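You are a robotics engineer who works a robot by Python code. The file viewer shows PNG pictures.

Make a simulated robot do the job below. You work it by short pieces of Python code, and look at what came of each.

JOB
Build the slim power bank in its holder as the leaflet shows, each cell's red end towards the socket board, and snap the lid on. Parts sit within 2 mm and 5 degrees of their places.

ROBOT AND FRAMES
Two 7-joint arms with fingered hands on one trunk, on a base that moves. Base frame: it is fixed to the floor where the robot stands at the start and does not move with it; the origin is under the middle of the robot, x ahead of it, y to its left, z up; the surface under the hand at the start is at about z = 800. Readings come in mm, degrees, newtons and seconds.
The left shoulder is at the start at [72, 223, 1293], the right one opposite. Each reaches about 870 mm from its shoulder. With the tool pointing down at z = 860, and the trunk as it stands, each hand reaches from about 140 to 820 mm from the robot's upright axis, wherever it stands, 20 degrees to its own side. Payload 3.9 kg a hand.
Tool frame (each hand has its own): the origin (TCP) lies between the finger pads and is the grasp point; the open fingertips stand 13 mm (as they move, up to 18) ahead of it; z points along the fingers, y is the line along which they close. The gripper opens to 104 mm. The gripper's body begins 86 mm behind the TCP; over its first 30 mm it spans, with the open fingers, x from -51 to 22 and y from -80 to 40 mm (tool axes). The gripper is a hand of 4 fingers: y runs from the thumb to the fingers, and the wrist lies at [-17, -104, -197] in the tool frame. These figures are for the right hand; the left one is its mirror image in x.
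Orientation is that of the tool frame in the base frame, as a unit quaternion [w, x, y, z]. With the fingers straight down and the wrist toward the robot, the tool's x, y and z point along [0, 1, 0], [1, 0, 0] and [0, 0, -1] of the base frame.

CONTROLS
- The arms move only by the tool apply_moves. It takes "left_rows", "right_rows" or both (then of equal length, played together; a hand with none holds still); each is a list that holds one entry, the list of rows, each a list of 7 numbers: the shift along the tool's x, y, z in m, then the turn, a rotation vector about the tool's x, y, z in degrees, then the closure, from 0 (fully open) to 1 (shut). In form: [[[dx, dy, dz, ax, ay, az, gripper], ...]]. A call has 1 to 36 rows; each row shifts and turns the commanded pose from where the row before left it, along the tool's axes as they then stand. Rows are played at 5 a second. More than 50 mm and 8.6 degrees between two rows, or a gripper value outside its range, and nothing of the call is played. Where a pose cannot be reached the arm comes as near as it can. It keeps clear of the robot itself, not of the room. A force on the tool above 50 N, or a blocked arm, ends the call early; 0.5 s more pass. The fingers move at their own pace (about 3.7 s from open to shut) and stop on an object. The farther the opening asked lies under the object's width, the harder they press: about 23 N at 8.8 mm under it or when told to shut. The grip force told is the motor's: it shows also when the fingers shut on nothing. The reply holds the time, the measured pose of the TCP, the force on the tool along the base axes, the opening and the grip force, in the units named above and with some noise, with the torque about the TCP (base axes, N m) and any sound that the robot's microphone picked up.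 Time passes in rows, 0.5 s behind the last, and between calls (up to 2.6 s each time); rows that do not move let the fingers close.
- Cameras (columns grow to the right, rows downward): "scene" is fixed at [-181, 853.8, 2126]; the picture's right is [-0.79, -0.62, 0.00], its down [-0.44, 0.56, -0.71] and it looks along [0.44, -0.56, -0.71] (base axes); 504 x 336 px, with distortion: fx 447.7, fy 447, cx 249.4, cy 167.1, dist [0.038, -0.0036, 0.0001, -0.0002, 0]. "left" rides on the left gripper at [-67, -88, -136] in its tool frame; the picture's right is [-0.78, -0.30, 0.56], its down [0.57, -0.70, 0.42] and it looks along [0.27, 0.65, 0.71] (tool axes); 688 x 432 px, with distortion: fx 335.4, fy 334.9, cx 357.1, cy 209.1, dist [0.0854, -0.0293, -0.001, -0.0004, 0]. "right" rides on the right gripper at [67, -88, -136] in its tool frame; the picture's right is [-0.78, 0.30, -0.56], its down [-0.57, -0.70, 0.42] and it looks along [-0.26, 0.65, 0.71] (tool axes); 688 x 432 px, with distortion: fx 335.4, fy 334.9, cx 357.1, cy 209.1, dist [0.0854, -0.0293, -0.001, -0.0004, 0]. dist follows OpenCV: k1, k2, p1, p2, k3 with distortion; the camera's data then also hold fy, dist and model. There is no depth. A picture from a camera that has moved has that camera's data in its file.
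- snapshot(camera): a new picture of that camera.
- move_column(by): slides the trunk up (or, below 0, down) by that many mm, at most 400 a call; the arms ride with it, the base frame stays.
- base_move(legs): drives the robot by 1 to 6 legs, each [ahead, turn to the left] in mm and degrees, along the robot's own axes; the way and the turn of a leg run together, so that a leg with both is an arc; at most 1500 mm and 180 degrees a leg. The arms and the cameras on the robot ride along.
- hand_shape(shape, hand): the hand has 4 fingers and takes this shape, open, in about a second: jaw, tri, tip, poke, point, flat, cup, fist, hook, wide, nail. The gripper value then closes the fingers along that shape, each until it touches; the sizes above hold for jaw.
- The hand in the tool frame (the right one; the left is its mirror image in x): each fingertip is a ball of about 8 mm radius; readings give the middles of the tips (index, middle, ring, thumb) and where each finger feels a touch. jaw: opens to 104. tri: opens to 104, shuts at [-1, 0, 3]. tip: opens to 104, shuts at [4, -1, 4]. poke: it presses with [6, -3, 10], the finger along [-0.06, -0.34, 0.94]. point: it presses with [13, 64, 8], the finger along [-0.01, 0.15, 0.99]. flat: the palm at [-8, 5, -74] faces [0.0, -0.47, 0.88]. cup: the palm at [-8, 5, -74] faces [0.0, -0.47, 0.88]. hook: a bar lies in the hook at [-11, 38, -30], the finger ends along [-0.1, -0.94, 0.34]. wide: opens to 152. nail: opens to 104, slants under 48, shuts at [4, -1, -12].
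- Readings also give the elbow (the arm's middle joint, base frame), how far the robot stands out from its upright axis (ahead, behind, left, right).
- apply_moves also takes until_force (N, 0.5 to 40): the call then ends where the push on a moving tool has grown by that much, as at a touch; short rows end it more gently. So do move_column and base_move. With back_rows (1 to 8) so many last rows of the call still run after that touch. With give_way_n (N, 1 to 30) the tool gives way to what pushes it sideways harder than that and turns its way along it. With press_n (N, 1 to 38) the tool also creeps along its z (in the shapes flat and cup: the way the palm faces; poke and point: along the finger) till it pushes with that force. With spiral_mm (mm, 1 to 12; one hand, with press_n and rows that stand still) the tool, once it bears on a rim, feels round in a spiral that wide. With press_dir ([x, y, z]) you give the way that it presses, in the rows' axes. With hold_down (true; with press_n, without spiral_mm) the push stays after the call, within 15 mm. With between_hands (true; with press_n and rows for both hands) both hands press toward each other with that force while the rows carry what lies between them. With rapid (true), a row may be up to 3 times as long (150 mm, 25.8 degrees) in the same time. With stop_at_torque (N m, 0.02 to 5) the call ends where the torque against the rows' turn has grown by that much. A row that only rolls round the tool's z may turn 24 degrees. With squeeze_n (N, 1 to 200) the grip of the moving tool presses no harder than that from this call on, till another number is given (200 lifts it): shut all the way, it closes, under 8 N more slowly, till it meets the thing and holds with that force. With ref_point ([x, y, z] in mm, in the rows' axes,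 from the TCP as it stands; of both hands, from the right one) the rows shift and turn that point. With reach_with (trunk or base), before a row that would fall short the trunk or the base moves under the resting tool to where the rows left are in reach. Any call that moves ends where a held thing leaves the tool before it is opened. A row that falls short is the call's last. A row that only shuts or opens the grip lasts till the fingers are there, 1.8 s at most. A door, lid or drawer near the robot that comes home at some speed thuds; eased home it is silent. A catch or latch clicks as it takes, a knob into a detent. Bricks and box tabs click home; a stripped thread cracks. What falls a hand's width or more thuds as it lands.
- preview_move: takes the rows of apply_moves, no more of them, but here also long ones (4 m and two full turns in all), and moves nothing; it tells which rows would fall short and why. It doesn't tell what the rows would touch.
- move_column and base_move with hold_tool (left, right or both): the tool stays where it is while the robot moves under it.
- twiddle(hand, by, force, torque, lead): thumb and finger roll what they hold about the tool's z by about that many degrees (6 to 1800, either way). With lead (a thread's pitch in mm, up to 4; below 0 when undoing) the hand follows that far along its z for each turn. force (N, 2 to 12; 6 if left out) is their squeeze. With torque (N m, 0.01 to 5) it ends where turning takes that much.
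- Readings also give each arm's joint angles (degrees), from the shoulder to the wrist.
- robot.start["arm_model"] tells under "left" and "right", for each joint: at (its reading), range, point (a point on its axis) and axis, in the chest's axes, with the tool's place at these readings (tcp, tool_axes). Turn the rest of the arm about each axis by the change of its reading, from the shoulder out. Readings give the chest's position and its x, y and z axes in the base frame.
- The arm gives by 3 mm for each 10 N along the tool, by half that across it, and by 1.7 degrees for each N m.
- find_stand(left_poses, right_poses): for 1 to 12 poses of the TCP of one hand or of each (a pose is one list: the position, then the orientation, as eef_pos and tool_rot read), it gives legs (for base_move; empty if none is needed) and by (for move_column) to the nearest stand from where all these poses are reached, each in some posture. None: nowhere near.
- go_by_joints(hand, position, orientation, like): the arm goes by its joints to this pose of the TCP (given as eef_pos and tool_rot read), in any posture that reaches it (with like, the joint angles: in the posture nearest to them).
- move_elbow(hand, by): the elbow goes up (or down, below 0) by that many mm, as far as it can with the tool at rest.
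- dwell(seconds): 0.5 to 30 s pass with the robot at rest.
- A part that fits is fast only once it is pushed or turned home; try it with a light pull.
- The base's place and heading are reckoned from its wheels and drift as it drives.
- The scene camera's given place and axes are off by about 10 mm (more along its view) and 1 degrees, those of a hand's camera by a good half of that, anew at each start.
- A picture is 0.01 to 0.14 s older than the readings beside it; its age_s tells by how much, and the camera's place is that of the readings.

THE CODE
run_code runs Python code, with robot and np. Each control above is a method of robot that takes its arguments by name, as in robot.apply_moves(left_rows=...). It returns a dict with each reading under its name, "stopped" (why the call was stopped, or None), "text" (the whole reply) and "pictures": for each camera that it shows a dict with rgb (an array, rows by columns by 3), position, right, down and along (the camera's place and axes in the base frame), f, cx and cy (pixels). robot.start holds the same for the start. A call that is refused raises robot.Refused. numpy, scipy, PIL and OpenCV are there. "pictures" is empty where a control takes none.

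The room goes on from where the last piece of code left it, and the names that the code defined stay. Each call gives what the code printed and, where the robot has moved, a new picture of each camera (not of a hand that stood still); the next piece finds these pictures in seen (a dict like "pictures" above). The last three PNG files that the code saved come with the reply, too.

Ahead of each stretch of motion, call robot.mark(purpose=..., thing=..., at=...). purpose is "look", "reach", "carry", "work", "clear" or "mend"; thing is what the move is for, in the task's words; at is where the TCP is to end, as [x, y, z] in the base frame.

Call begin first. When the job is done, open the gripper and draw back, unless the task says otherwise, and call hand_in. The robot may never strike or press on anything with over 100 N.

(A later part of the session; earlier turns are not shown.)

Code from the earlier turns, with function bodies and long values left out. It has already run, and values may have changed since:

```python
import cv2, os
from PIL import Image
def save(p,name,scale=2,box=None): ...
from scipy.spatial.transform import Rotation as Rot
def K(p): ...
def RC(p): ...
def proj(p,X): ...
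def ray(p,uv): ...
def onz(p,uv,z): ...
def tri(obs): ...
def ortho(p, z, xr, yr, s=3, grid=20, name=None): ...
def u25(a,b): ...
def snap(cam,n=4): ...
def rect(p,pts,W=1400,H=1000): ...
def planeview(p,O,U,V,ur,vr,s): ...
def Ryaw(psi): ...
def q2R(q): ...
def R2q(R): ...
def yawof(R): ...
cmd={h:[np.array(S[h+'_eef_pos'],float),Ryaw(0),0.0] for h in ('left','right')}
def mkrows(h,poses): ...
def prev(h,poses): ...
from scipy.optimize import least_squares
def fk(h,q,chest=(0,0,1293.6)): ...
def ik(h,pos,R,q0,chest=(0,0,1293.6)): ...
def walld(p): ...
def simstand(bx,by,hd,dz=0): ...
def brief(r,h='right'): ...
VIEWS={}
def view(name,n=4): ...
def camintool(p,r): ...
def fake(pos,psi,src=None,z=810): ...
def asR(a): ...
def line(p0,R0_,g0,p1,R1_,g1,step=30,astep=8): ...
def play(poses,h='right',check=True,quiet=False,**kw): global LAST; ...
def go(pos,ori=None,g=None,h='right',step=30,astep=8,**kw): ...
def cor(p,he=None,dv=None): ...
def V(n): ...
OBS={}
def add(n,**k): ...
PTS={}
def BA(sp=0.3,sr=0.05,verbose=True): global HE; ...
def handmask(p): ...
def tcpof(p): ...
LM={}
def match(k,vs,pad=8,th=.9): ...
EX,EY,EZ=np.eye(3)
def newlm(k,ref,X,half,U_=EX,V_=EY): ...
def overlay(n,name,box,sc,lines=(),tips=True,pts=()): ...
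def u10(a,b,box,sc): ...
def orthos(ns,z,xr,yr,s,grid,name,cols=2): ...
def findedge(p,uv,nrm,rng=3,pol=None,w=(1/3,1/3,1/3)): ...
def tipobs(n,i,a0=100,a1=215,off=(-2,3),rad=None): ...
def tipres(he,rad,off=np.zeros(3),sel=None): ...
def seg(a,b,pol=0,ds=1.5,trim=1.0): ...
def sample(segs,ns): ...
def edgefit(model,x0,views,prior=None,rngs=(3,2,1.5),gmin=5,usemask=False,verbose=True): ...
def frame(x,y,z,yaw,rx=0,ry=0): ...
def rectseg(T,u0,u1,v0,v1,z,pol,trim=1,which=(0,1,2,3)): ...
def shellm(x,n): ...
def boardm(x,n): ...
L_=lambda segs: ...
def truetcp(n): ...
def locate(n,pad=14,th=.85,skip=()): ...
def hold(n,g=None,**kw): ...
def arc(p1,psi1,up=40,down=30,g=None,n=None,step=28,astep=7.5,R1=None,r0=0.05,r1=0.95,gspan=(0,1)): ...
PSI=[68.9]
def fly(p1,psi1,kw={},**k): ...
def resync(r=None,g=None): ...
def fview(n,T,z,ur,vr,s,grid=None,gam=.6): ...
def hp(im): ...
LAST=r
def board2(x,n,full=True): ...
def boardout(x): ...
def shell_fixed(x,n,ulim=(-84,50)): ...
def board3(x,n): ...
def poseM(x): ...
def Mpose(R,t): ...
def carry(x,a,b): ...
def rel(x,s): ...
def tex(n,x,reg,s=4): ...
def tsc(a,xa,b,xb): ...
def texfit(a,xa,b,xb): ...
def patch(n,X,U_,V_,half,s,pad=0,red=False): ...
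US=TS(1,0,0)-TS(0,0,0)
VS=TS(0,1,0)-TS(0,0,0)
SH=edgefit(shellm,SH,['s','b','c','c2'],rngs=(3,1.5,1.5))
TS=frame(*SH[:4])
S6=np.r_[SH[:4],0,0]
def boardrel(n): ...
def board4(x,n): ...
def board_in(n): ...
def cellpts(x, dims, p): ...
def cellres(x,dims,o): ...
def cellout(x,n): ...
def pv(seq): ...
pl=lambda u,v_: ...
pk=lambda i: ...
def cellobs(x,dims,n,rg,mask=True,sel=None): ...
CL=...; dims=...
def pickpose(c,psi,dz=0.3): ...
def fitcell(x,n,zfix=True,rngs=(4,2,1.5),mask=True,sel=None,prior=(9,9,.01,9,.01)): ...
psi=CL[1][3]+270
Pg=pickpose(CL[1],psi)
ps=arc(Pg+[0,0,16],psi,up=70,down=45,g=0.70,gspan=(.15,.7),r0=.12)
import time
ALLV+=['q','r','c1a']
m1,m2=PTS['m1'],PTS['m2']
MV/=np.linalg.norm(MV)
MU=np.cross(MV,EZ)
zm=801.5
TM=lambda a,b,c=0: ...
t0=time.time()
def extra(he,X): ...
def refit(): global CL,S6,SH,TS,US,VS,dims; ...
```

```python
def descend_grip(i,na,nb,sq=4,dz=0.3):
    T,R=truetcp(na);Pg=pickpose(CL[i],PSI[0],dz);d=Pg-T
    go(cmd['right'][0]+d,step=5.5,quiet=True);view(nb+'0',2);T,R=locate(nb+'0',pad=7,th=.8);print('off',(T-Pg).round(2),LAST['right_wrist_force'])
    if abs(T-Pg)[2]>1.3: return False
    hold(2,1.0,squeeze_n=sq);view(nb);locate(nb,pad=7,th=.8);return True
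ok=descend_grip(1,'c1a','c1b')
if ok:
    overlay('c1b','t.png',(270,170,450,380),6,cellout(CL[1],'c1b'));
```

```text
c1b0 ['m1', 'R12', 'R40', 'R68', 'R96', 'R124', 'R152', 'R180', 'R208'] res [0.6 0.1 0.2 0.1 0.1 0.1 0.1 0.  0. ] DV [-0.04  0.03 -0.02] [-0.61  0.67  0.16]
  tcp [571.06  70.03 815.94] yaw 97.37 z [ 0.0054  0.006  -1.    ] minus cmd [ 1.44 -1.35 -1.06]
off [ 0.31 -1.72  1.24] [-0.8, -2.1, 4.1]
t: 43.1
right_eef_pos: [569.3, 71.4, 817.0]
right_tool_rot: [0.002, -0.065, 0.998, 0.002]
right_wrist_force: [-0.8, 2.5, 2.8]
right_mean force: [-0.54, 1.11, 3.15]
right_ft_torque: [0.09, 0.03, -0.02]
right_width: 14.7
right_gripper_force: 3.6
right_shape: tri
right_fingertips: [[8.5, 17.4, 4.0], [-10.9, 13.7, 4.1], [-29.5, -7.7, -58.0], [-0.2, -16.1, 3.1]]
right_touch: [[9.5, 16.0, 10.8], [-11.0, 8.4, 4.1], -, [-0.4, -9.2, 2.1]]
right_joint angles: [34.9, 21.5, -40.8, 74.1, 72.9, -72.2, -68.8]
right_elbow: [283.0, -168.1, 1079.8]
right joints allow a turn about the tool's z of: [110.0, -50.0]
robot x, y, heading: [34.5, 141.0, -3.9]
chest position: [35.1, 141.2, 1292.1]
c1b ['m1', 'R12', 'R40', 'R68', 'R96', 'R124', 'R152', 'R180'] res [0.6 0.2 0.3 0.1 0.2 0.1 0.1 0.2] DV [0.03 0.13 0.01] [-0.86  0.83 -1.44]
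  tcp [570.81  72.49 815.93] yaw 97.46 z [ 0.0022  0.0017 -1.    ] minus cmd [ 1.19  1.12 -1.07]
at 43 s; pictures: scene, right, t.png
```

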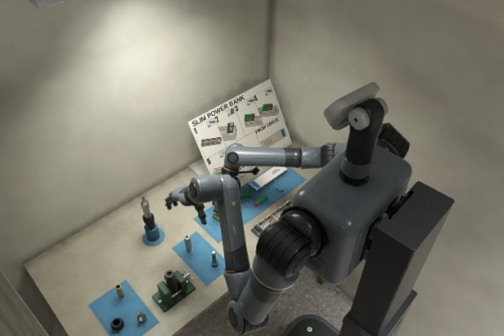

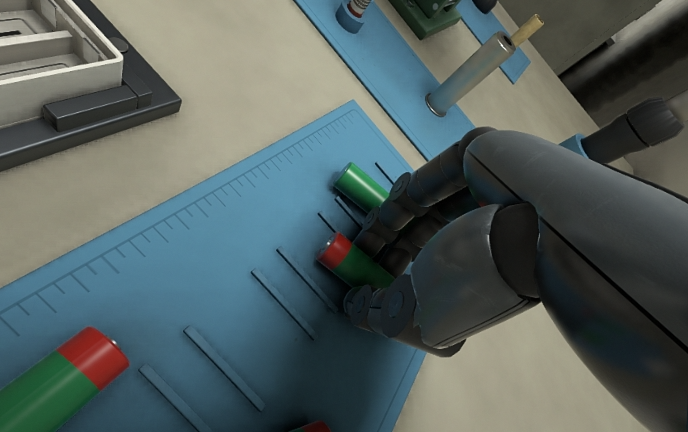

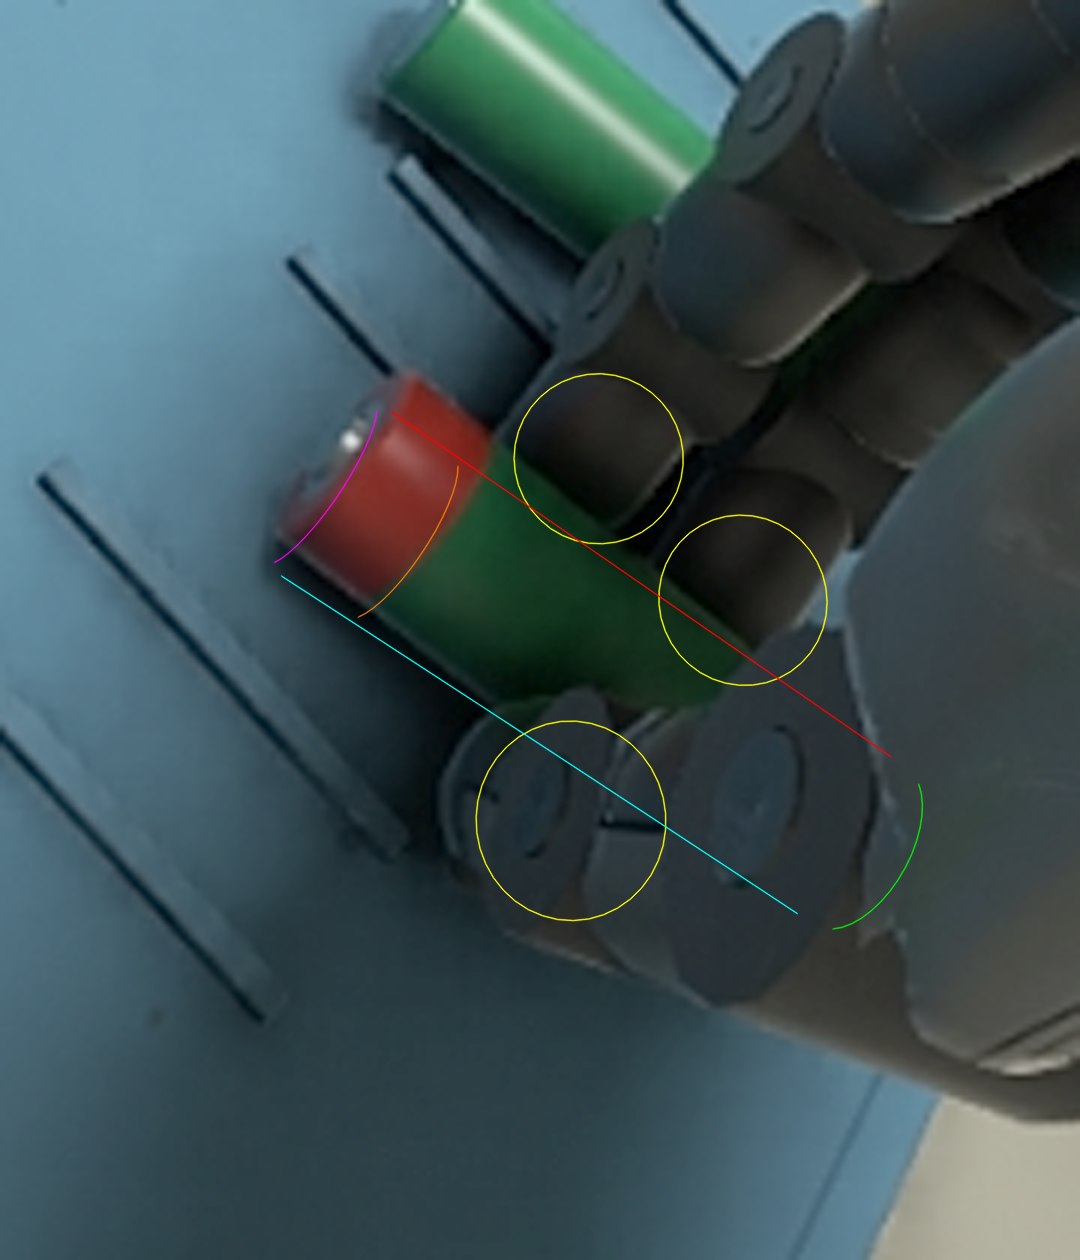

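```python
robot.mark(purpose='carry',thing='first cell',at=TS(-49.3,-11.15,10).tolist())
p0,Rc,g=cmd['right']
play([(p0+[0,0,z],Rc,g) for z in (1.2,1.7,2,2.2)],check=False);view('c1c');locate('c1c',pad=7,th=.8)
def cellsel(X,uv,tag): return (tag!=2)&(uv[:,0]<388)&~((uv[:,0]>350)&(uv[:,1]>280))
x=fitcell(np.r_[CL[1][:2]+[0,.7],811,CL[1][3:]],'c1c',mask=False,sel=cellsel)
overlay('c1c','t.png',(270,170,450,380),6,cellout(x,'c1c'));
```

```text
t: 44.4
right_eef_pos: [569.2, 69.3, 820.4]
right_tool_rot: [0.002, -0.065, 0.998, -0.001]
right_wrist_force: [-0.3, 0.6, -1.0]
right_ft_torque: [0.02, 0.01, -0.01]
right_width: 14.3
right_gripper_force: 4.1
right_shape: tri
right_fingertips: [[8.2, 16.3, 4.2], [-10.9, 13.7, 4.1], [-30.8, -6.0, -60.8], [-0.2, -16.1, 3.1]]
right_touch: [[9.2, 9.0, 3.6], [-11.2, 8.0, 3.7], -, [-0.6, -9.4, 3.0]]
right_joint angles: [34.6, 22.0, -40.7, 75.2, 72.7, -72.6, -68.1]
right_elbow: [283.0, -169.0, 1082.7]
right joints allow a turn about the tool's z of: [120.0, -60.0]
robot x, y, heading: [34.5, 141.0, -4.0]
chest position: [35.5, 140.6, 1292.1]
c1c ['m1', 'R12', 'R40', 'R68', 'R96', 'R124', 'R152', 'R180'] res [0.6 0.1 0.2 0.  0.1 0.1 0.1 0. ] DV [0.03 0.04 0.03] [ 0.16  0.12 -0.54]
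  tcp [569.67  70.09 818.31] yaw 97.31 z [ 0.0027 -0.     -1.    ] minus cmd [ 0.06 -1.28 -0.89]
cell [ 573.39   72.47  811.   -177.4     0.  ] [ 8.86 64.  ] n [18, 3, 0, 16] rms 0.25
at 44 s; pictures: scene, t.png
```

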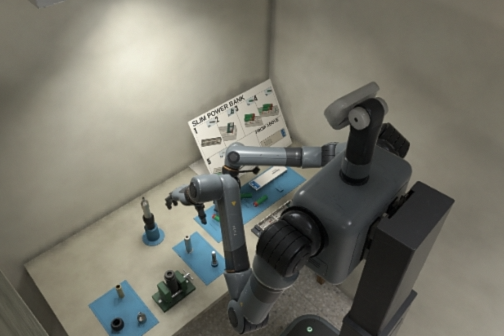

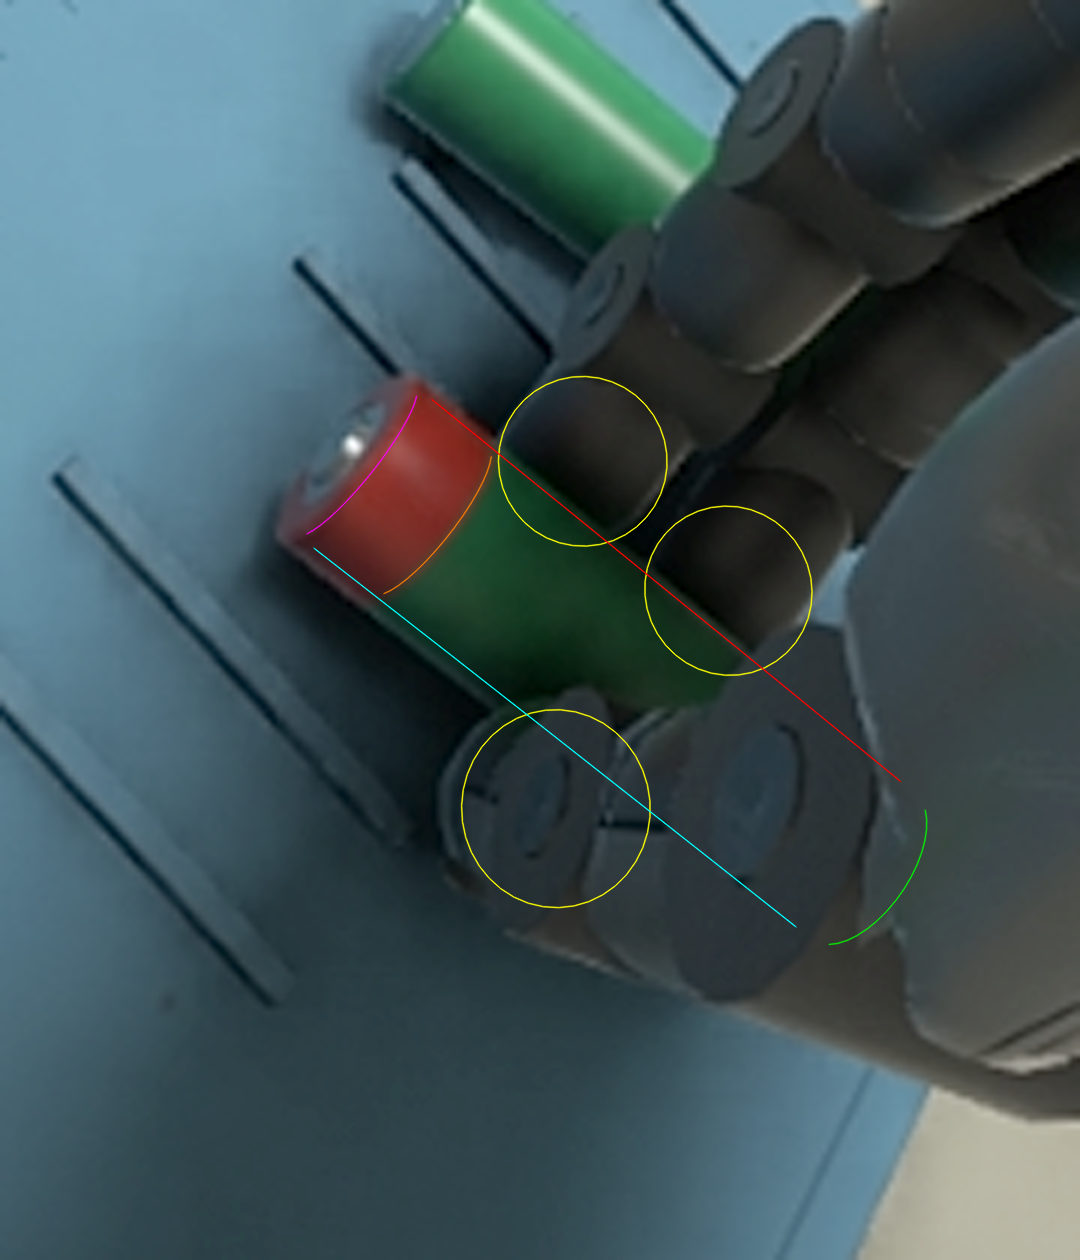

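```python
c=CL[3];Tc=frame(c[0],c[1],811,c[3])
Image.fromarray(np.vstack([fview(n,Tc,0,(-40,40),(-13,13),14,([-32.5,-31.5,23,31.5,32.5],[-9.2,9.2]),gam=.8) for n in ('c1a','r','c','b')])).save('t.png')
for n in ('c1a','r','c','b'): print(n,rel(np.r_[V(n)['position'],0,0,0],np.r_[c[:4],0,0])[:3].round())
```

```text
c1a [ 17. -13. 158.]
r [ 14. 168. 164.]
c [-80. 152. 265.]
b [ -4. 158. 328.]
at 44 s; pictures: t.png
```

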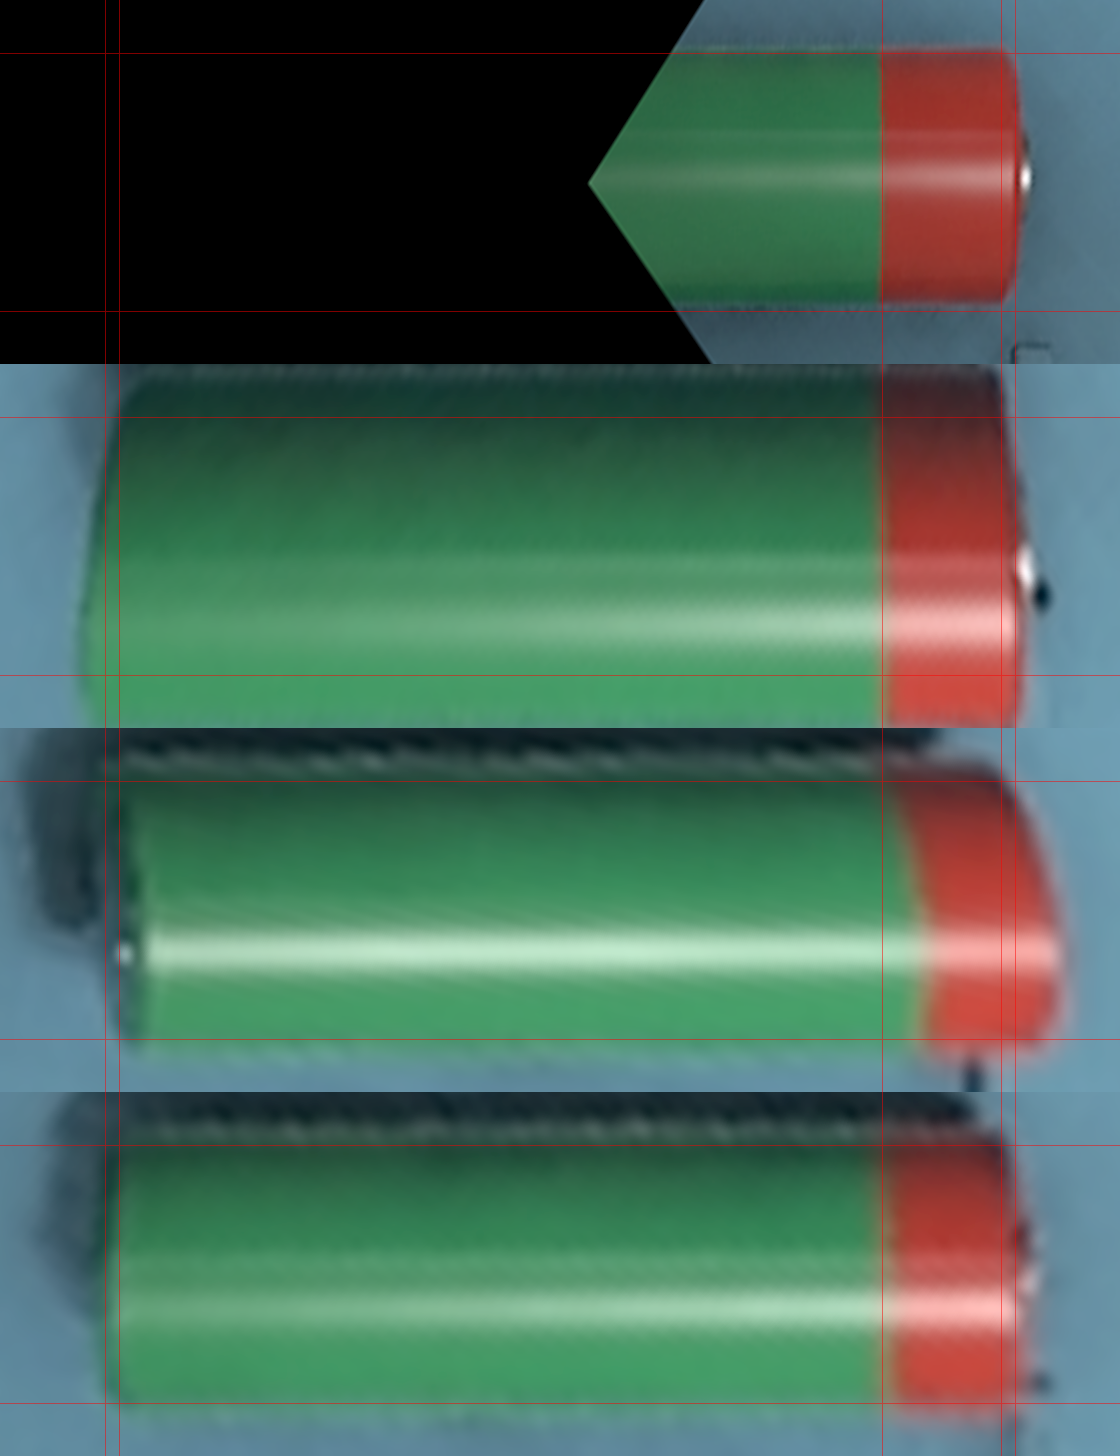

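```python
def cellpts2(x,p):
    r_=9.1;c=np.array(x[:3]);h,pt=np.radians(x[3:5]);a=np.array([np.cos(h)*np.cos(pt),np.sin(h)*np.cos(pt),np.sin(pt)])
    w=p['position']-c;wa=w@a;w=w-wa*a;D=np.linalg.norm(w);e1=w/D;e2=np.cross(a,e1);ph=np.arccos(r_/D);sg0=np.sign(wa)
    X=[];Tn=[];tag=[]
    for sg in (1,-1):
        for s in np.linspace(-30,30,40): X.append(c+s*a+r_*(np.cos(ph)*e1+sg*np.sin(ph)*e2));Tn.append(a*-sg);tag.append(0 if sg==1 else 4)
    for s,rr,t0_,tg in ((sg0*32.2,8.75,np.pi,1),(sg0*32.2,8.75,0,2),(22.75,r_,0,3)):
        for t_ in t0_+np.linspace(-1.15,1.15,20): X.append(c+s*a+rr*(np.cos(t_)*e1+np.sin(t_)*e2));Tn.append(-np.sin(t_)*e1+np.cos(t_)*e2);tag.append(tg)
    return np.array(X),np.array(Tn),np.array(tag)
THUMB=np.array([[340,300],[343,288],[352,283],[366,281],[374,285],[385,283],[392,274],[404,270],[420,230],[600,200],[600,400],[340,400]],np.float32)
def cellfit2(x,n,prior=(9,9,.01,9,.01),rngs=(4,2,1.5),thumb=True,verbose=True,use=(0,1,2,3,4)):
    p=V(n);x0=np.array(x,float);x=x0.copy();pg={'rgb':255*(p['rgb']/255.)**.6}
    for rg in rngs:
        X,Tn,tag=cellpts2(x,p);uv=proj(p,X);d=proj(p,X+.1*Tn)-uv;d/=np.linalg.norm(d,axis=1)[:,None];N=np.c_[d[:,1],-d[:,0]]
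        N*=np.sign(((proj(p,x[:3])-uv)*N).sum(1))[:,None]
        e,g=findedge(pg,uv,N,rg);e2,g2=findedge(p,uv,N,rg,1,w=(-.5,.5,0));e[tag==3]=e2[tag==3];g[tag==3]=g2[tag==3]
        ok=(g>3)&np.isin(tag,use)
        if thumb: ok&=np.array([cv2.pointPolygonTest(THUMB,(float(a),float(b)),False)<0 for a,b in uv])
        def f(y):
            r=((proj(p,cellpts2(y,p)[0])-e)*N).sum(1)[ok];return np.r_[r/(1+(r/.4)**2)**.35,(y-x0)/np.array(prior)*.5]
        s=least_squares(f,x);x=s.x
    r=((proj(p,cellpts2(x,p)[0])-e)*N).sum(1)
    if verbose: print('cell',x.round(2),[(int((ok&(tag==t_)).sum()),float(np.median(r[ok&(tag==t_)]).round(2)) if (ok&(tag==t_)).any() else None) for t_ in range(5)])
    return x
def cellout2(x,n):
    X,_,tag=cellpts2(x,V(n));return [X[tag==0][[0,-1]],X[tag==4][[0,-1]],X[tag==1],X[tag==2],X[tag==3]]
def c2p(x): return np.r_[x[:4],0,-x[4]]
def p2c(y):
    R,t_=poseM(y);a=R[:,0];return np.r_[t_,np.degrees(np.arctan2(a[1],a[0])),np.degrees(np.arcsin(a[2]))]
def intool(x,n):
    T,R=truetcp(n);Rc_,t_=poseM(c2p(x));return np.r_[R.T@(t_-T),R.T@Rc_[:,0]].round(3)
xa=cellfit2(np.r_[CL[1][:2],811,CL[1][3:]],'c1a')
xb=cellfit2([571.8,72,811,-177,0],'c1b');print(intool(xb,'c1b'))
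xc=cellfit2(p2c(carry(c2p(xb),'c1b','c1c')),'c1c');print(intool(xc,'c1c'))
Image.fromarray(np.hstack([overlay(n,None,(295,215,405,320),5.5,cellout2(x,n),tips=False) for n,x in (('c1a',xa),('c1b',xb),('c1c',xc))])).save('t.png')
```

```text
cell [ 572.62   70.86  811.   -172.56    0.  ] [(25, 0.41), (16, -0.02), (16, 0.03), (20, -0.03), (17, 0.03)]
cell [ 572.9    73.2   811.   -176.97    0.  ] [(25, 0.12), (13, 0.02), (18, -0.36), (20, -0.01), (14, 0.87)]
[-2.158  0.425  4.939  0.997  0.077 -0.002]
cell [ 572.25   70.6   813.38 -177.09   -0.03] [(24, 0.11), (13, 0.63), (14, -0.21), (20, -0.07), (14, 0.97)]
[-2.603  0.175  4.94   0.997  0.077 -0.002]
at 44 s; pictures: t.png
```

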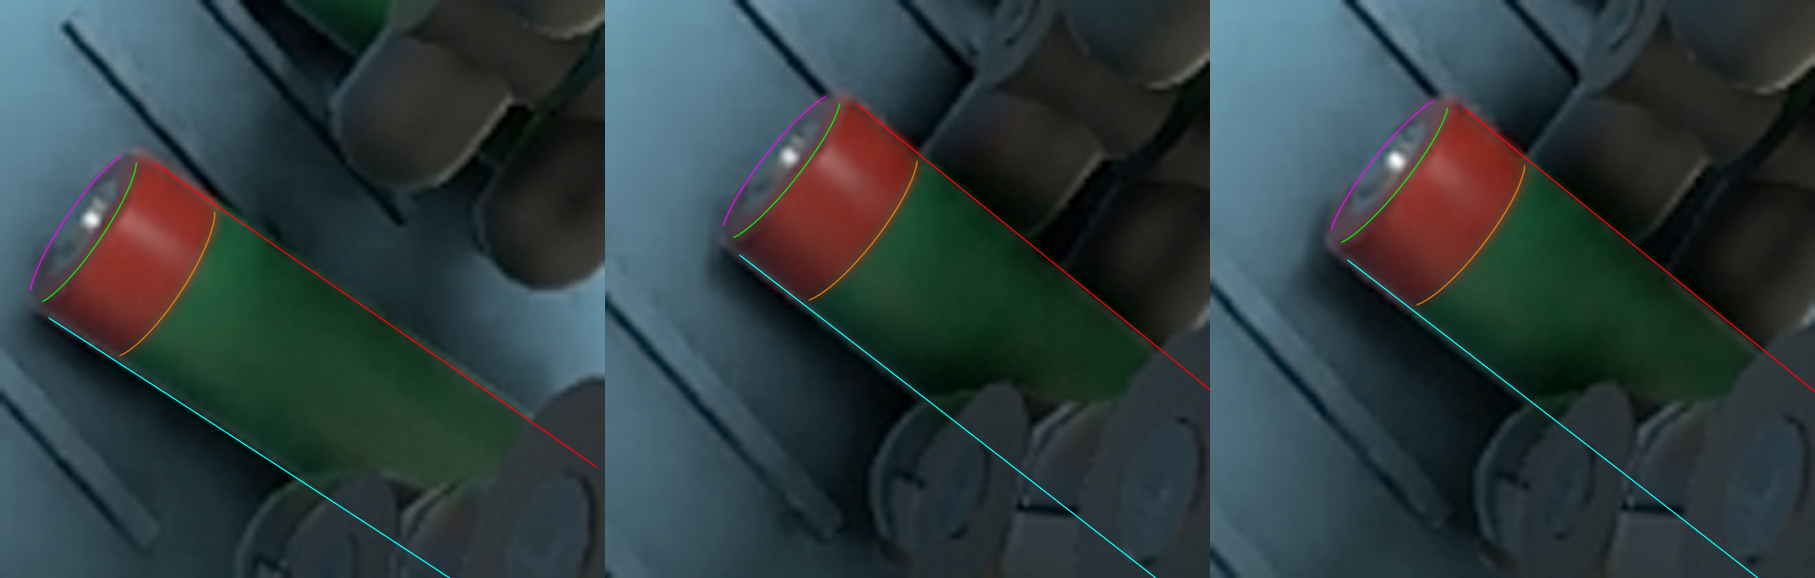

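```python
def placepose(it,u,v_,z,psi0):
    psi=SH[3]-90+np.degrees(np.arctan2(it[4],it[3]));psi=psi0+(psi-psi0+180)%360-180
    return TS(u,v_,z)-Ryaw(psi)@it[:3],psi
it=intool(xc,'c1c');BAY=(-49.25,-11.15)
Pp,psi=placepose(it,*BAY,11.5,175);print(Pp,psi)
robot.mark(purpose='carry',thing='first cell',at=(Pp-[0,0,5]).tolist())
r=fly(Pp,psi,up=65,down=30)
if r['stopped']: resync()
view('c1d');locate('c1d',th=.8)
xd0=p2c(carry(c2p(xc),'c1c','c1d'));xd=cellfit2(xd0,'c1d');print(intool(xd,'c1d'),rel(c2p(xd),S6).round(2))
overlay('c1d','t.png',(230,170,420,350),6,cellout2(xd0,'c1d')+L_(shell_fixed(S6,'')),tips=False);
```

```text
[387.34388647  28.91314546 846.86218364] 175.47202076371303
t: 47.6
right_eef_pos: [387.1, 25.7, 843.4]
right_tool_rot: [0.0, -0.678, 0.735, 0.001]
right_wrist_force: [0.7, 0.1, -0.4]
right_ft_torque: [-0.01, 0.02, -0.02]
right_width: 14.3
right_gripper_force: 3.9
right_shape: tri
right_fingertips: [[8.2, 16.3, 4.2], [-10.9, 13.7, 4.1], [-30.8, -6.0, -60.8], [-0.2, -16.1, 3.1]]
right_touch: [[9.0, 9.4, 4.6], [-11.2, 7.7, 3.5], -, [-0.9, -9.3, 3.1]]
right_joint angles: [37.2, 37.6, -62.6, 104.7, 84.3, -100.7, -110.0]
right_elbow: [276.1, -236.3, 1115.9]
right joints allow a turn about the tool's z of: [200.0, -150.0]
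robot x, y, heading: [34.5, 141.0, -3.9]
chest position: [34.8, 141.1, 1292.9]
c1d ['p1', 'p2', 'p3', 'p4', 's2', 'n3', 'n4', 'R264'] res [0.4 0.2 0.4 0.2 0.7 0.2 0.3 0.4] DV [-0.03  0.11 -0.02] [ 0.36 -1.11 -0.44]
  tcp [386.62  26.2  843.35] yaw 175.42 z [-0.0014 -0.0015 -1.    ] minus cmd [-0.72 -2.72 -3.51]
cell [386.69  28.47 838.41 -97.96   0.23] [(24, 0.09), (19, 0.11), (10, 0.13), (20, -0.43), (14, 0.3)]
[-2.278  0.101  4.94   0.998  0.059 -0.002] [-46.13 -11.35   7.99   0.99   0.    -0.23]
at 48 s; pictures: scene, right, t.png
```

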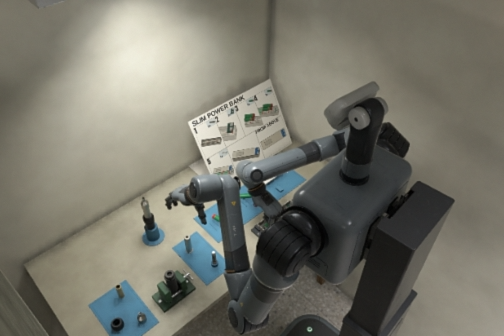

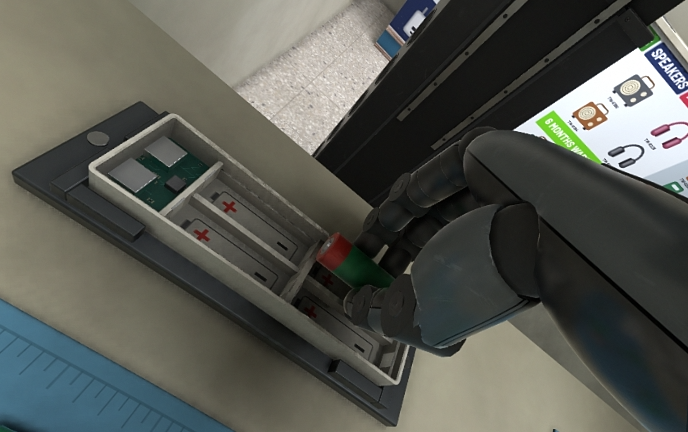

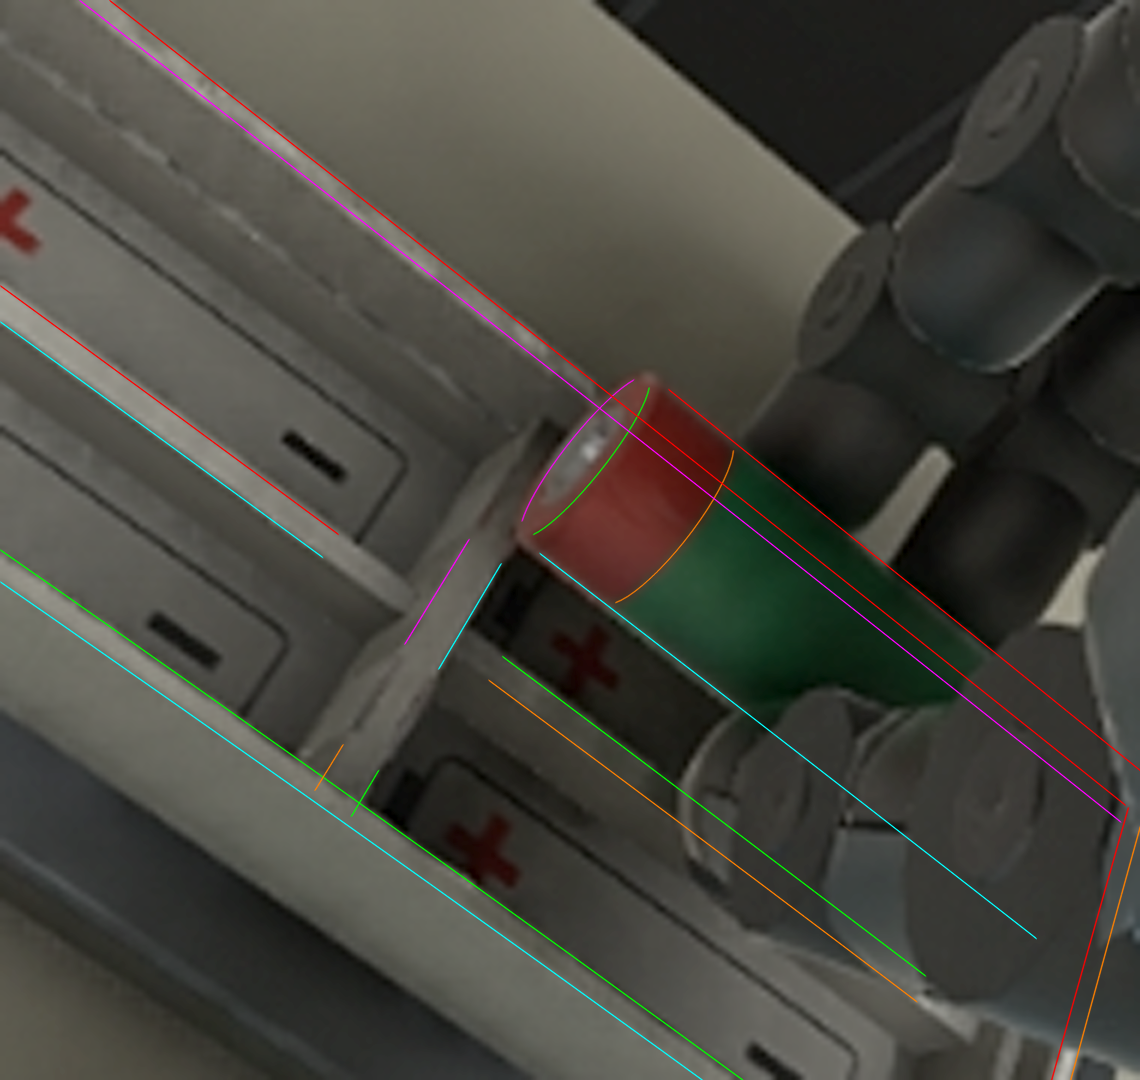

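```python
for n in ('p','t','c1b0','c1c','c2','n'):
    for k in OBS:
        if LM.get(k,{}).get('ref')!=n: OBS[k].pop(n,None)
refit();print({k:(proj(V('c1d'),PTS[k])-OBS[k]['c1d']).round(1) for k in OBS if 'c1d' in OBS[k]})
xb=cellfit2(xb,'c1b');print(intool(xb,'c1b'))
xd0=p2c(carry(c2p(xb),'c1b','c1d'));print(rel(c2p(xd0),S6).round(2));xd=cellfit2(xd0,'c1d',prior=(1,1,.01,.6,.01));q=rel(c2p(xd),S6);print(intool(xd,'c1d'),q.round(2))
cmd['right'][0]=cmd['right'][0]+[0,-.8,-2]
```

```text
HE [0.49 0.47 0.01] [-4.57 -2.38 -7.28] sd [0.08 0.08 0.09] [0.42 0.39 0.58] tool [ 6.83 -4.41 -3.67]
a 39 rms 0.07 [ 0.06 -0.01  0.04] [-0.59  0.47  0.19]
b 38 rms 0.08 [-0.05  0.01 -0.01] [-0.13 -0.35 -0.05]
c 28 rms 0.09 [ 0.05 -0.08 -0.04] [ 0.25 -1.3   0.61]
c1a 9 rms 0.1 [-0.01  0.02  0.04] [ 0.28 -0.59  0.18]
c1b 8 rms 0.12 [0.04 0.08 0.02] [-0.33  0.6  -1.35]
c1d 8 rms 0.21 [ 0.    0.03 -0.01] [ 0.44 -0.34 -0.33]
d 27 rms 0.07 [-0.03  0.03  0.01] [ 0.77  0.15 -0.36]
e 22 rms 0.06 [-0.03  0.03  0.01] [0.02 0.02 0.38]
f 19 rms 0.05 [-0.11  0.04 -0.02] [-0.24  0.93 -0.11]
g 18 rms 0.07 [ 0.02 -0.03 -0.04] [-0.14  0.24 -0.03]
k 24 rms 0.1 [ 0.05 -0.05  0.06] [-0.18 -0.03 -1.12]
l 19 rms 0.14 [-0.05 -0.03  0.04] [-0.88 -0.32  1.16]
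m 17 rms 0.07 [-0.   -0.   -0.06] [-0.22  0.55  0.98]
o 19 rms 0.1 [ 0.03 -0.01 -0.11] [ 0.76  0.29 -0.26]
q 19 rms 0.08 [-0.04  0.03 -0.  ] [-0.92  0.96  0.07]
r 18 rms 0.12 [0.04 0.01 0.08] [ 1.1  -1.3  -0.28]
s 39 rms 0.06 [-0.45  0.19  0.52] [-1.36  2.76  0.33]
[390.66 -18.36 830.95 -99.19  86.29  24.15   1.99  53.77  -5.73 -16.09 -10.93   2.77   3.75   1.36]
[[ 555.05  119.24  812.2     3.95    0.  ]
 [ 571.97   71.13  811.96 -172.34    0.  ]
 [ 561.96  -23.89  811.66   43.13    0.  ]
 [ 495.44  -44.83  811.43   82.37    0.  ]]
{'p1': array([-0.3,  0.1]), 'p2': array([0.2, 0.1]), 'p3': array([-0.3,  0.1]), 'p4': array([-0. , -0.1]), 's2': array([ 0.4, -0.1]), 'n3': array([-0.1, -0.2]), 'n4': array([-0.1, -0.3]), 'R264': array([0.1, 0.4])}
cell [ 573.14   73.17  811.   -177.19    0.  ] [(25, 0.13), (13, 0.05), (18, -0.35), (20, -0.03), (14, 0.93)]
[-1.735  0.619  5.125  0.997  0.081 -0.003]
[-46.04 -11.92   7.5   -0.07  -0.    -0.21]
cell [386.66  29.05 838.45 -98.46   0.21] [(25, 0.2), (19, 0.13), (11, 0.13), (20, -0.53), (14, 0.37)]
[-1.832  0.22   5.124  0.998  0.067 -0.003] [-46.16 -11.53   7.5    0.74   0.    -0.21]
at 48 s; pictures: none, as the robot has not moved
```

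```python
ZM=np.mean([PTS[k][2] for k in PTS if k[0]=='R' and len(OBS[k])>1]);ZC=ZM+9.15;print(ZM)
xb[2]=ZC;xb=cellfit2(xb,'c1b');print(intool(xb,'c1b'))
def measure(n,xref,nref,pr=(1,1,.01,.6,.01)):
    x0=p2c(carry(c2p(xref),nref,n));x=cellfit2(x0,n,prior=pr);q=rel(c2p(x),S6);print('carried',rel(c2p(x0),S6).round(2),'fitted',q.round(2));return (q+rel(c2p(x0),S6))/2
def shift(d,dpsi=0,**kw):
    dw=d[0]*US+d[1]*VS+d[2]*EZ;PSI[0]+=dpsi
    r=go(cmd['right'][0]+dw,Rot.from_euler('z',dpsi,degrees=True).as_matrix()@cmd['right'][1],step=kw.pop('step',2.5),quiet=True,**kw)
    print('t',r['t'],'F',r['right_wrist_force'],'w',r['right_width'],r.get('right_touch'),r['stopped'],r.get('heard'))
    if r['stopped']: resync()
    return r
q=measure('c1d',xb,'c1b')
shift(np.r_[BAY,6.9]-q[:3],-q[3]);view('c1e');locate('c1e',th=.8);q=measure('c1e',xb,'c1b')
```

```text
802.3621889181368
cell [ 573.     72.76  811.51 -177.27    0.  ] [(25, 0.09), (11, -0.05), (18, -0.37), (20, 0.02), (14, 0.81)]
[-1.541  0.229  4.612  0.997  0.082 -0.003]
cell [387.02  28.86 838.97 -98.54   0.21] [(25, 0.18), (19, 0.13), (9, 0.17), (20, -0.41), (14, 0.31)]
carried [-45.87 -11.51   8.01  -0.15   0.    -0.21] fitted [-46.04 -11.14   8.01   0.66  -0.    -0.21]
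t 48.2 F [-0.3, -0.2, 0.1] w 14.3 [[9.0, 9.1, 4.3], [-10.6, 8.7, 5.4], None, [-1.3, -8.9, 3.3]] None None
c1e ['p1', 'p2', 'p3', 'p4', 's2', 'n3', 'n4', 'R264'] res [0.3 0.2 0.3 0.2 0.5 0.3 0.2 0.5] DV [-0.02  0.05  0.05] [ 0.32 -0.32 -0.4 ]
  tcp [387.6   31.34 843.33] yaw 174.89 z [-0.0019 -0.0001 -1.    ] minus cmd [-0.44  0.   -0.42]
cell [387.92  32.93 838.72 -98.94   0.2 ] [(25, 0.27), (19, 0.11), (11, 0.19), (20, -0.43), (14, 0.24)]
carried [-50.09 -11.31   7.77  -0.63   0.    -0.2 ] fitted [-50.2  -10.9    7.77   0.26  -0.    -0.2 ]
at 48 s; pictures: scene, right
```

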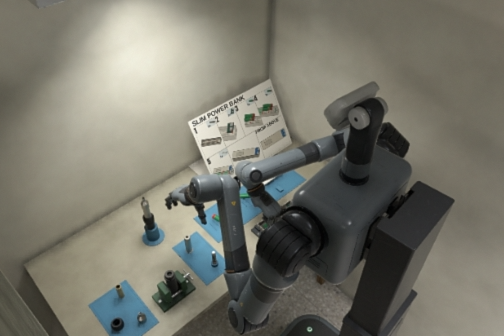

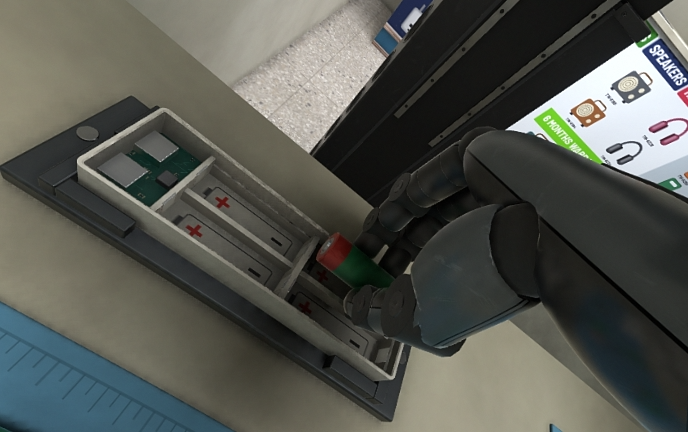

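```python
shift([0.75,0,-.9]);view('c1f');locate('c1f',th=.8);q=measure('c1f',xb,'c1b')
if abs(q[0]-BAY[0])<.4 and abs(q[1]-BAY[1])<1.2:
    hold(1,0.72);view('c1g');locate('c1g',th=.8)
    seatc=np.r_[TS(*BAY,-10.6),SH[3],0]
    overlay('c1g','t.png',(260,200,420,380),7,cellout2(seatc,'c1g'),tips=False);
```

```text
t 48.7 F [-0.7, 0.6, 1.3] w 14.3 [[8.6, 8.4, 3.1], [-11.6, 8.0, 5.5], None, [-1.3, -9.9, 2.6]] None None
c1f ['p1', 'p2', 'p3', 'p4', 's2', 'n3', 'n4', 'R264'] res [0.4 0.3 0.3 0.1 0.4 0.3 0.1 0.8] DV [-0.04 -0.02  0.02] [-0.13 -0.12  0.43]
  tcp [387.2   32.01 843.09] yaw 174.85 z [-0.0018 -0.     -1.    ] minus cmd [-0.72  1.42  0.24]
cell [387.57  33.62 838.47 -99.05   0.2 ] [(25, 0.29), (19, 0.11), (9, -0.95), (20, -0.42), (14, 0.25)]
carried [-50.7  -11.81   7.52  -0.67   0.    -0.19] fitted [-50.82 -11.36   7.52   0.14   0.    -0.2 ]
at 49 s; pictures: scene
```

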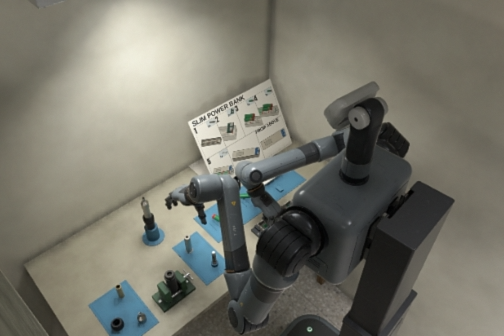

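```python
print(LAST['right_eef_pos'],LAST['right_joint angles'],VIEWS['c1e']['r']['right_eef_pos'],VIEWS['c1e']['r']['right_joint angles'],LAST['chest position'],VIEWS['c1e']['r']['chest position'])
p0,Rc,g=cmd['right'];p1=p0+1.3*US+.3*VS
play([(p1,Rc,g)]*3,check=False);view('c1g');locate('c1g',th=.8);q=measure('c1g',xb,'c1b')
```

```text
[388.0, 30.8, 842.9] [37.3, 36.9, -62.7, 104.3, 84.2, -100.5, -109.3] [386.4, 29.4, 844.5] [37.3, 37.0, -62.6, 104.3, 84.3, -100.5, -109.4] [34.8, 141.2, 1292.9] [34.9, 141.2, 1292.9]
t: 49.4
right_eef_pos: [387.0, 29.3, 843.4]
right_tool_rot: [-0.001, -0.675, 0.738, 0.0]
right_wrist_force: [0.6, 0.3, 0.1]
right_mean force: [-0.44, -0.23, 0.26]
right_ft_torque: [0.02, 0.03, -0.01]
right_width: 14.4
right_gripper_force: 3.9
right_shape: tri
right_fingertips: [[8.2, 16.3, 4.2], [-10.9, 13.7, 4.1], [-30.8, -6.0, -60.8], [-0.2, -16.1, 3.1]]
right_touch: [[9.4, 8.9, 3.5], [-10.9, 9.6, 4.5], -, [-1.5, -9.1, 2.8]]
right_joint angles: [37.2, 37.1, -62.6, 104.4, 84.3, -100.5, -109.5]
right_elbow: [274.3, -233.7, 1114.8]
right joints allow a turn about the tool's z of: [200.0, -150.0]
robot x, y, heading: [34.5, 141.0, -3.9]
chest position: [34.8, 141.2, 1292.9]
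c1g ['p1', 'p2', 'p3', 'p4', 's2', 'n3', 'n4', 'R264'] res [0.1 0.1 0.3 0.  0.2 0.3 0.2 0.5] DV [-0.01 -0.06  0.07] [-0.18  0.83 -0.22]
  tcp [387.07  30.74 843.24] yaw 174.86 z [-0.0024  0.0007 -1.    ] minus cmd [-0.95  1.48  0.39]
cell [387.39  32.37 838.63 -98.92   0.16] [(25, 0.16), (19, 0.13), (8, -0.5), (20, -0.35), (14, 0.27)]
carried [-49.42 -11.74   7.68  -0.66   0.    -0.16] fitted [-49.56 -11.34   7.68   0.27  -0.    -0.16]
at 49 s; pictures: scene
```

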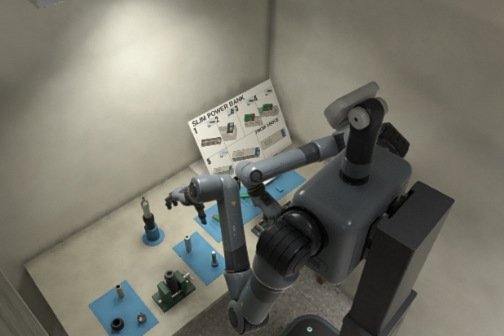

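```python
hold(1,0.72);view('c1h');locate('c1h',th=.8)
seatc=np.r_[TS(*BAY,-10.6),SH[3],0]
overlay('c1h','t.png',(260,200,420,380),7,cellout2(seatc,'c1h'),tips=False);
```

```text
t: 50.9
right_eef_pos: [387.1, 29.2, 843.4]
right_tool_rot: [0.0, -0.675, 0.738, 0.0]
right_wrist_force: [-0.6, -0.1, -0.6]
right_mean force: [0.22, -0.09, 0.03]
right_ft_torque: [0.06, -0.01, -0.01]
right_width: 26.6
right_gripper_force: 0.1
right_shape: tri
right_fingertips: [[8.6, 22.1, 4.2], [-11.2, 21.8, 4.2], [-29.7, -7.0, -53.9], [0.3, -22.4, 2.3]]
right_joint angles: [37.2, 37.1, -62.6, 104.4, 84.2, -100.5, -109.4]
right_elbow: [274.3, -233.7, 1114.8]
right joints allow a turn about the tool's z of: [200.0, -150.0]
robot x, y, heading: [34.6, 141.0, -3.9]
chest position: [34.8, 141.2, 1292.9]
c1h ['p1', 'p3', 'p4', 's2', 'n3', 'n4', 'R264'] res [0.4 0.3 0.1 0.2 0.3 0.2 0.5] DV [-0.   -0.05  0.05] [-0.1   0.82 -0.32]
  tcp [387.24  30.68 843.15] yaw 174.84 z [-0.0019  0.0001 -1.    ] minus cmd [-0.78  1.41  0.3 ]
at 51 s; pictures: scene, right, t.png
```

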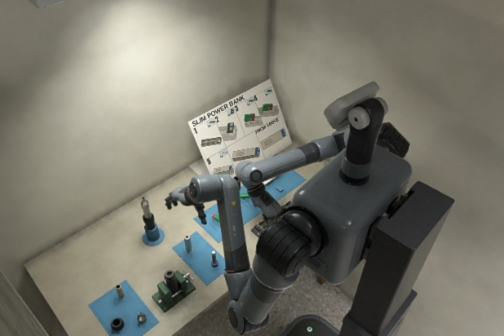

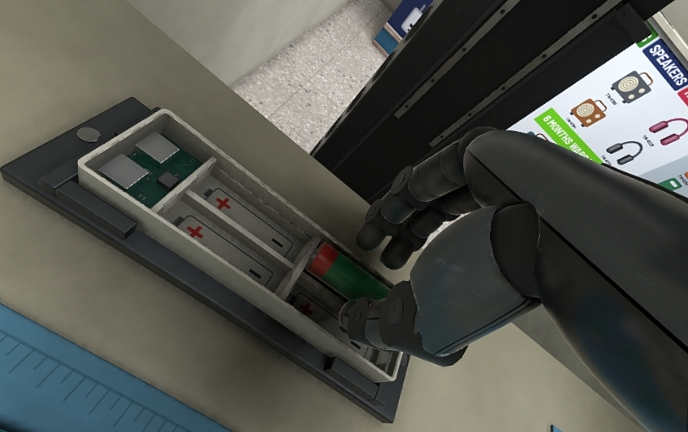

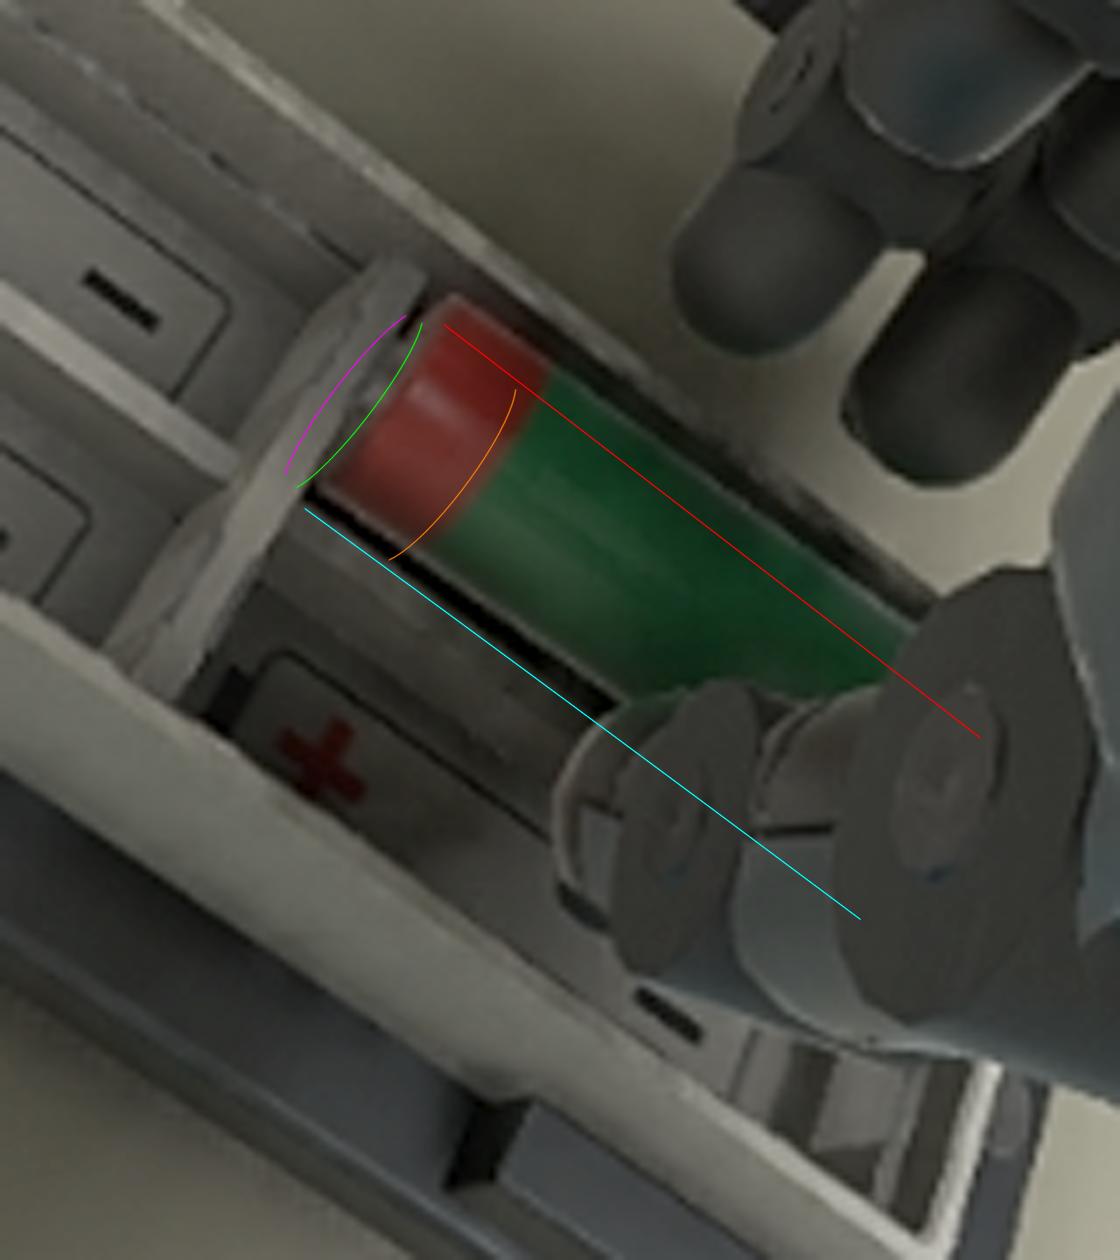

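```python
def inbay(n,bay,z0=-4,pt=-3,use=(0,3,4),thumb=True):
    x=cellfit2(np.r_[TS(*bay,z0),SH[3],pt],n,prior=(.25,.25,20,.3,20),rngs=(5,3,1.5),use=use,thumb=thumb);print('in shell',rel(c2p(x),S6).round(2));return x
x=inbay('c1h',BAY)
overlay('c1h','t.png',(260,200,420,380),7,cellout2(x,'c1h'),tips=False);
```

```text
cell [387.75  32.17 827.08 -99.09  -3.02] [(27, 0.04), (0, None), (0, None), (20, -0.02), (16, 1.13)]
in shell [-49.42 -10.95  -3.88   0.1   -0.     3.02]
at 51 s; pictures: t.png
```

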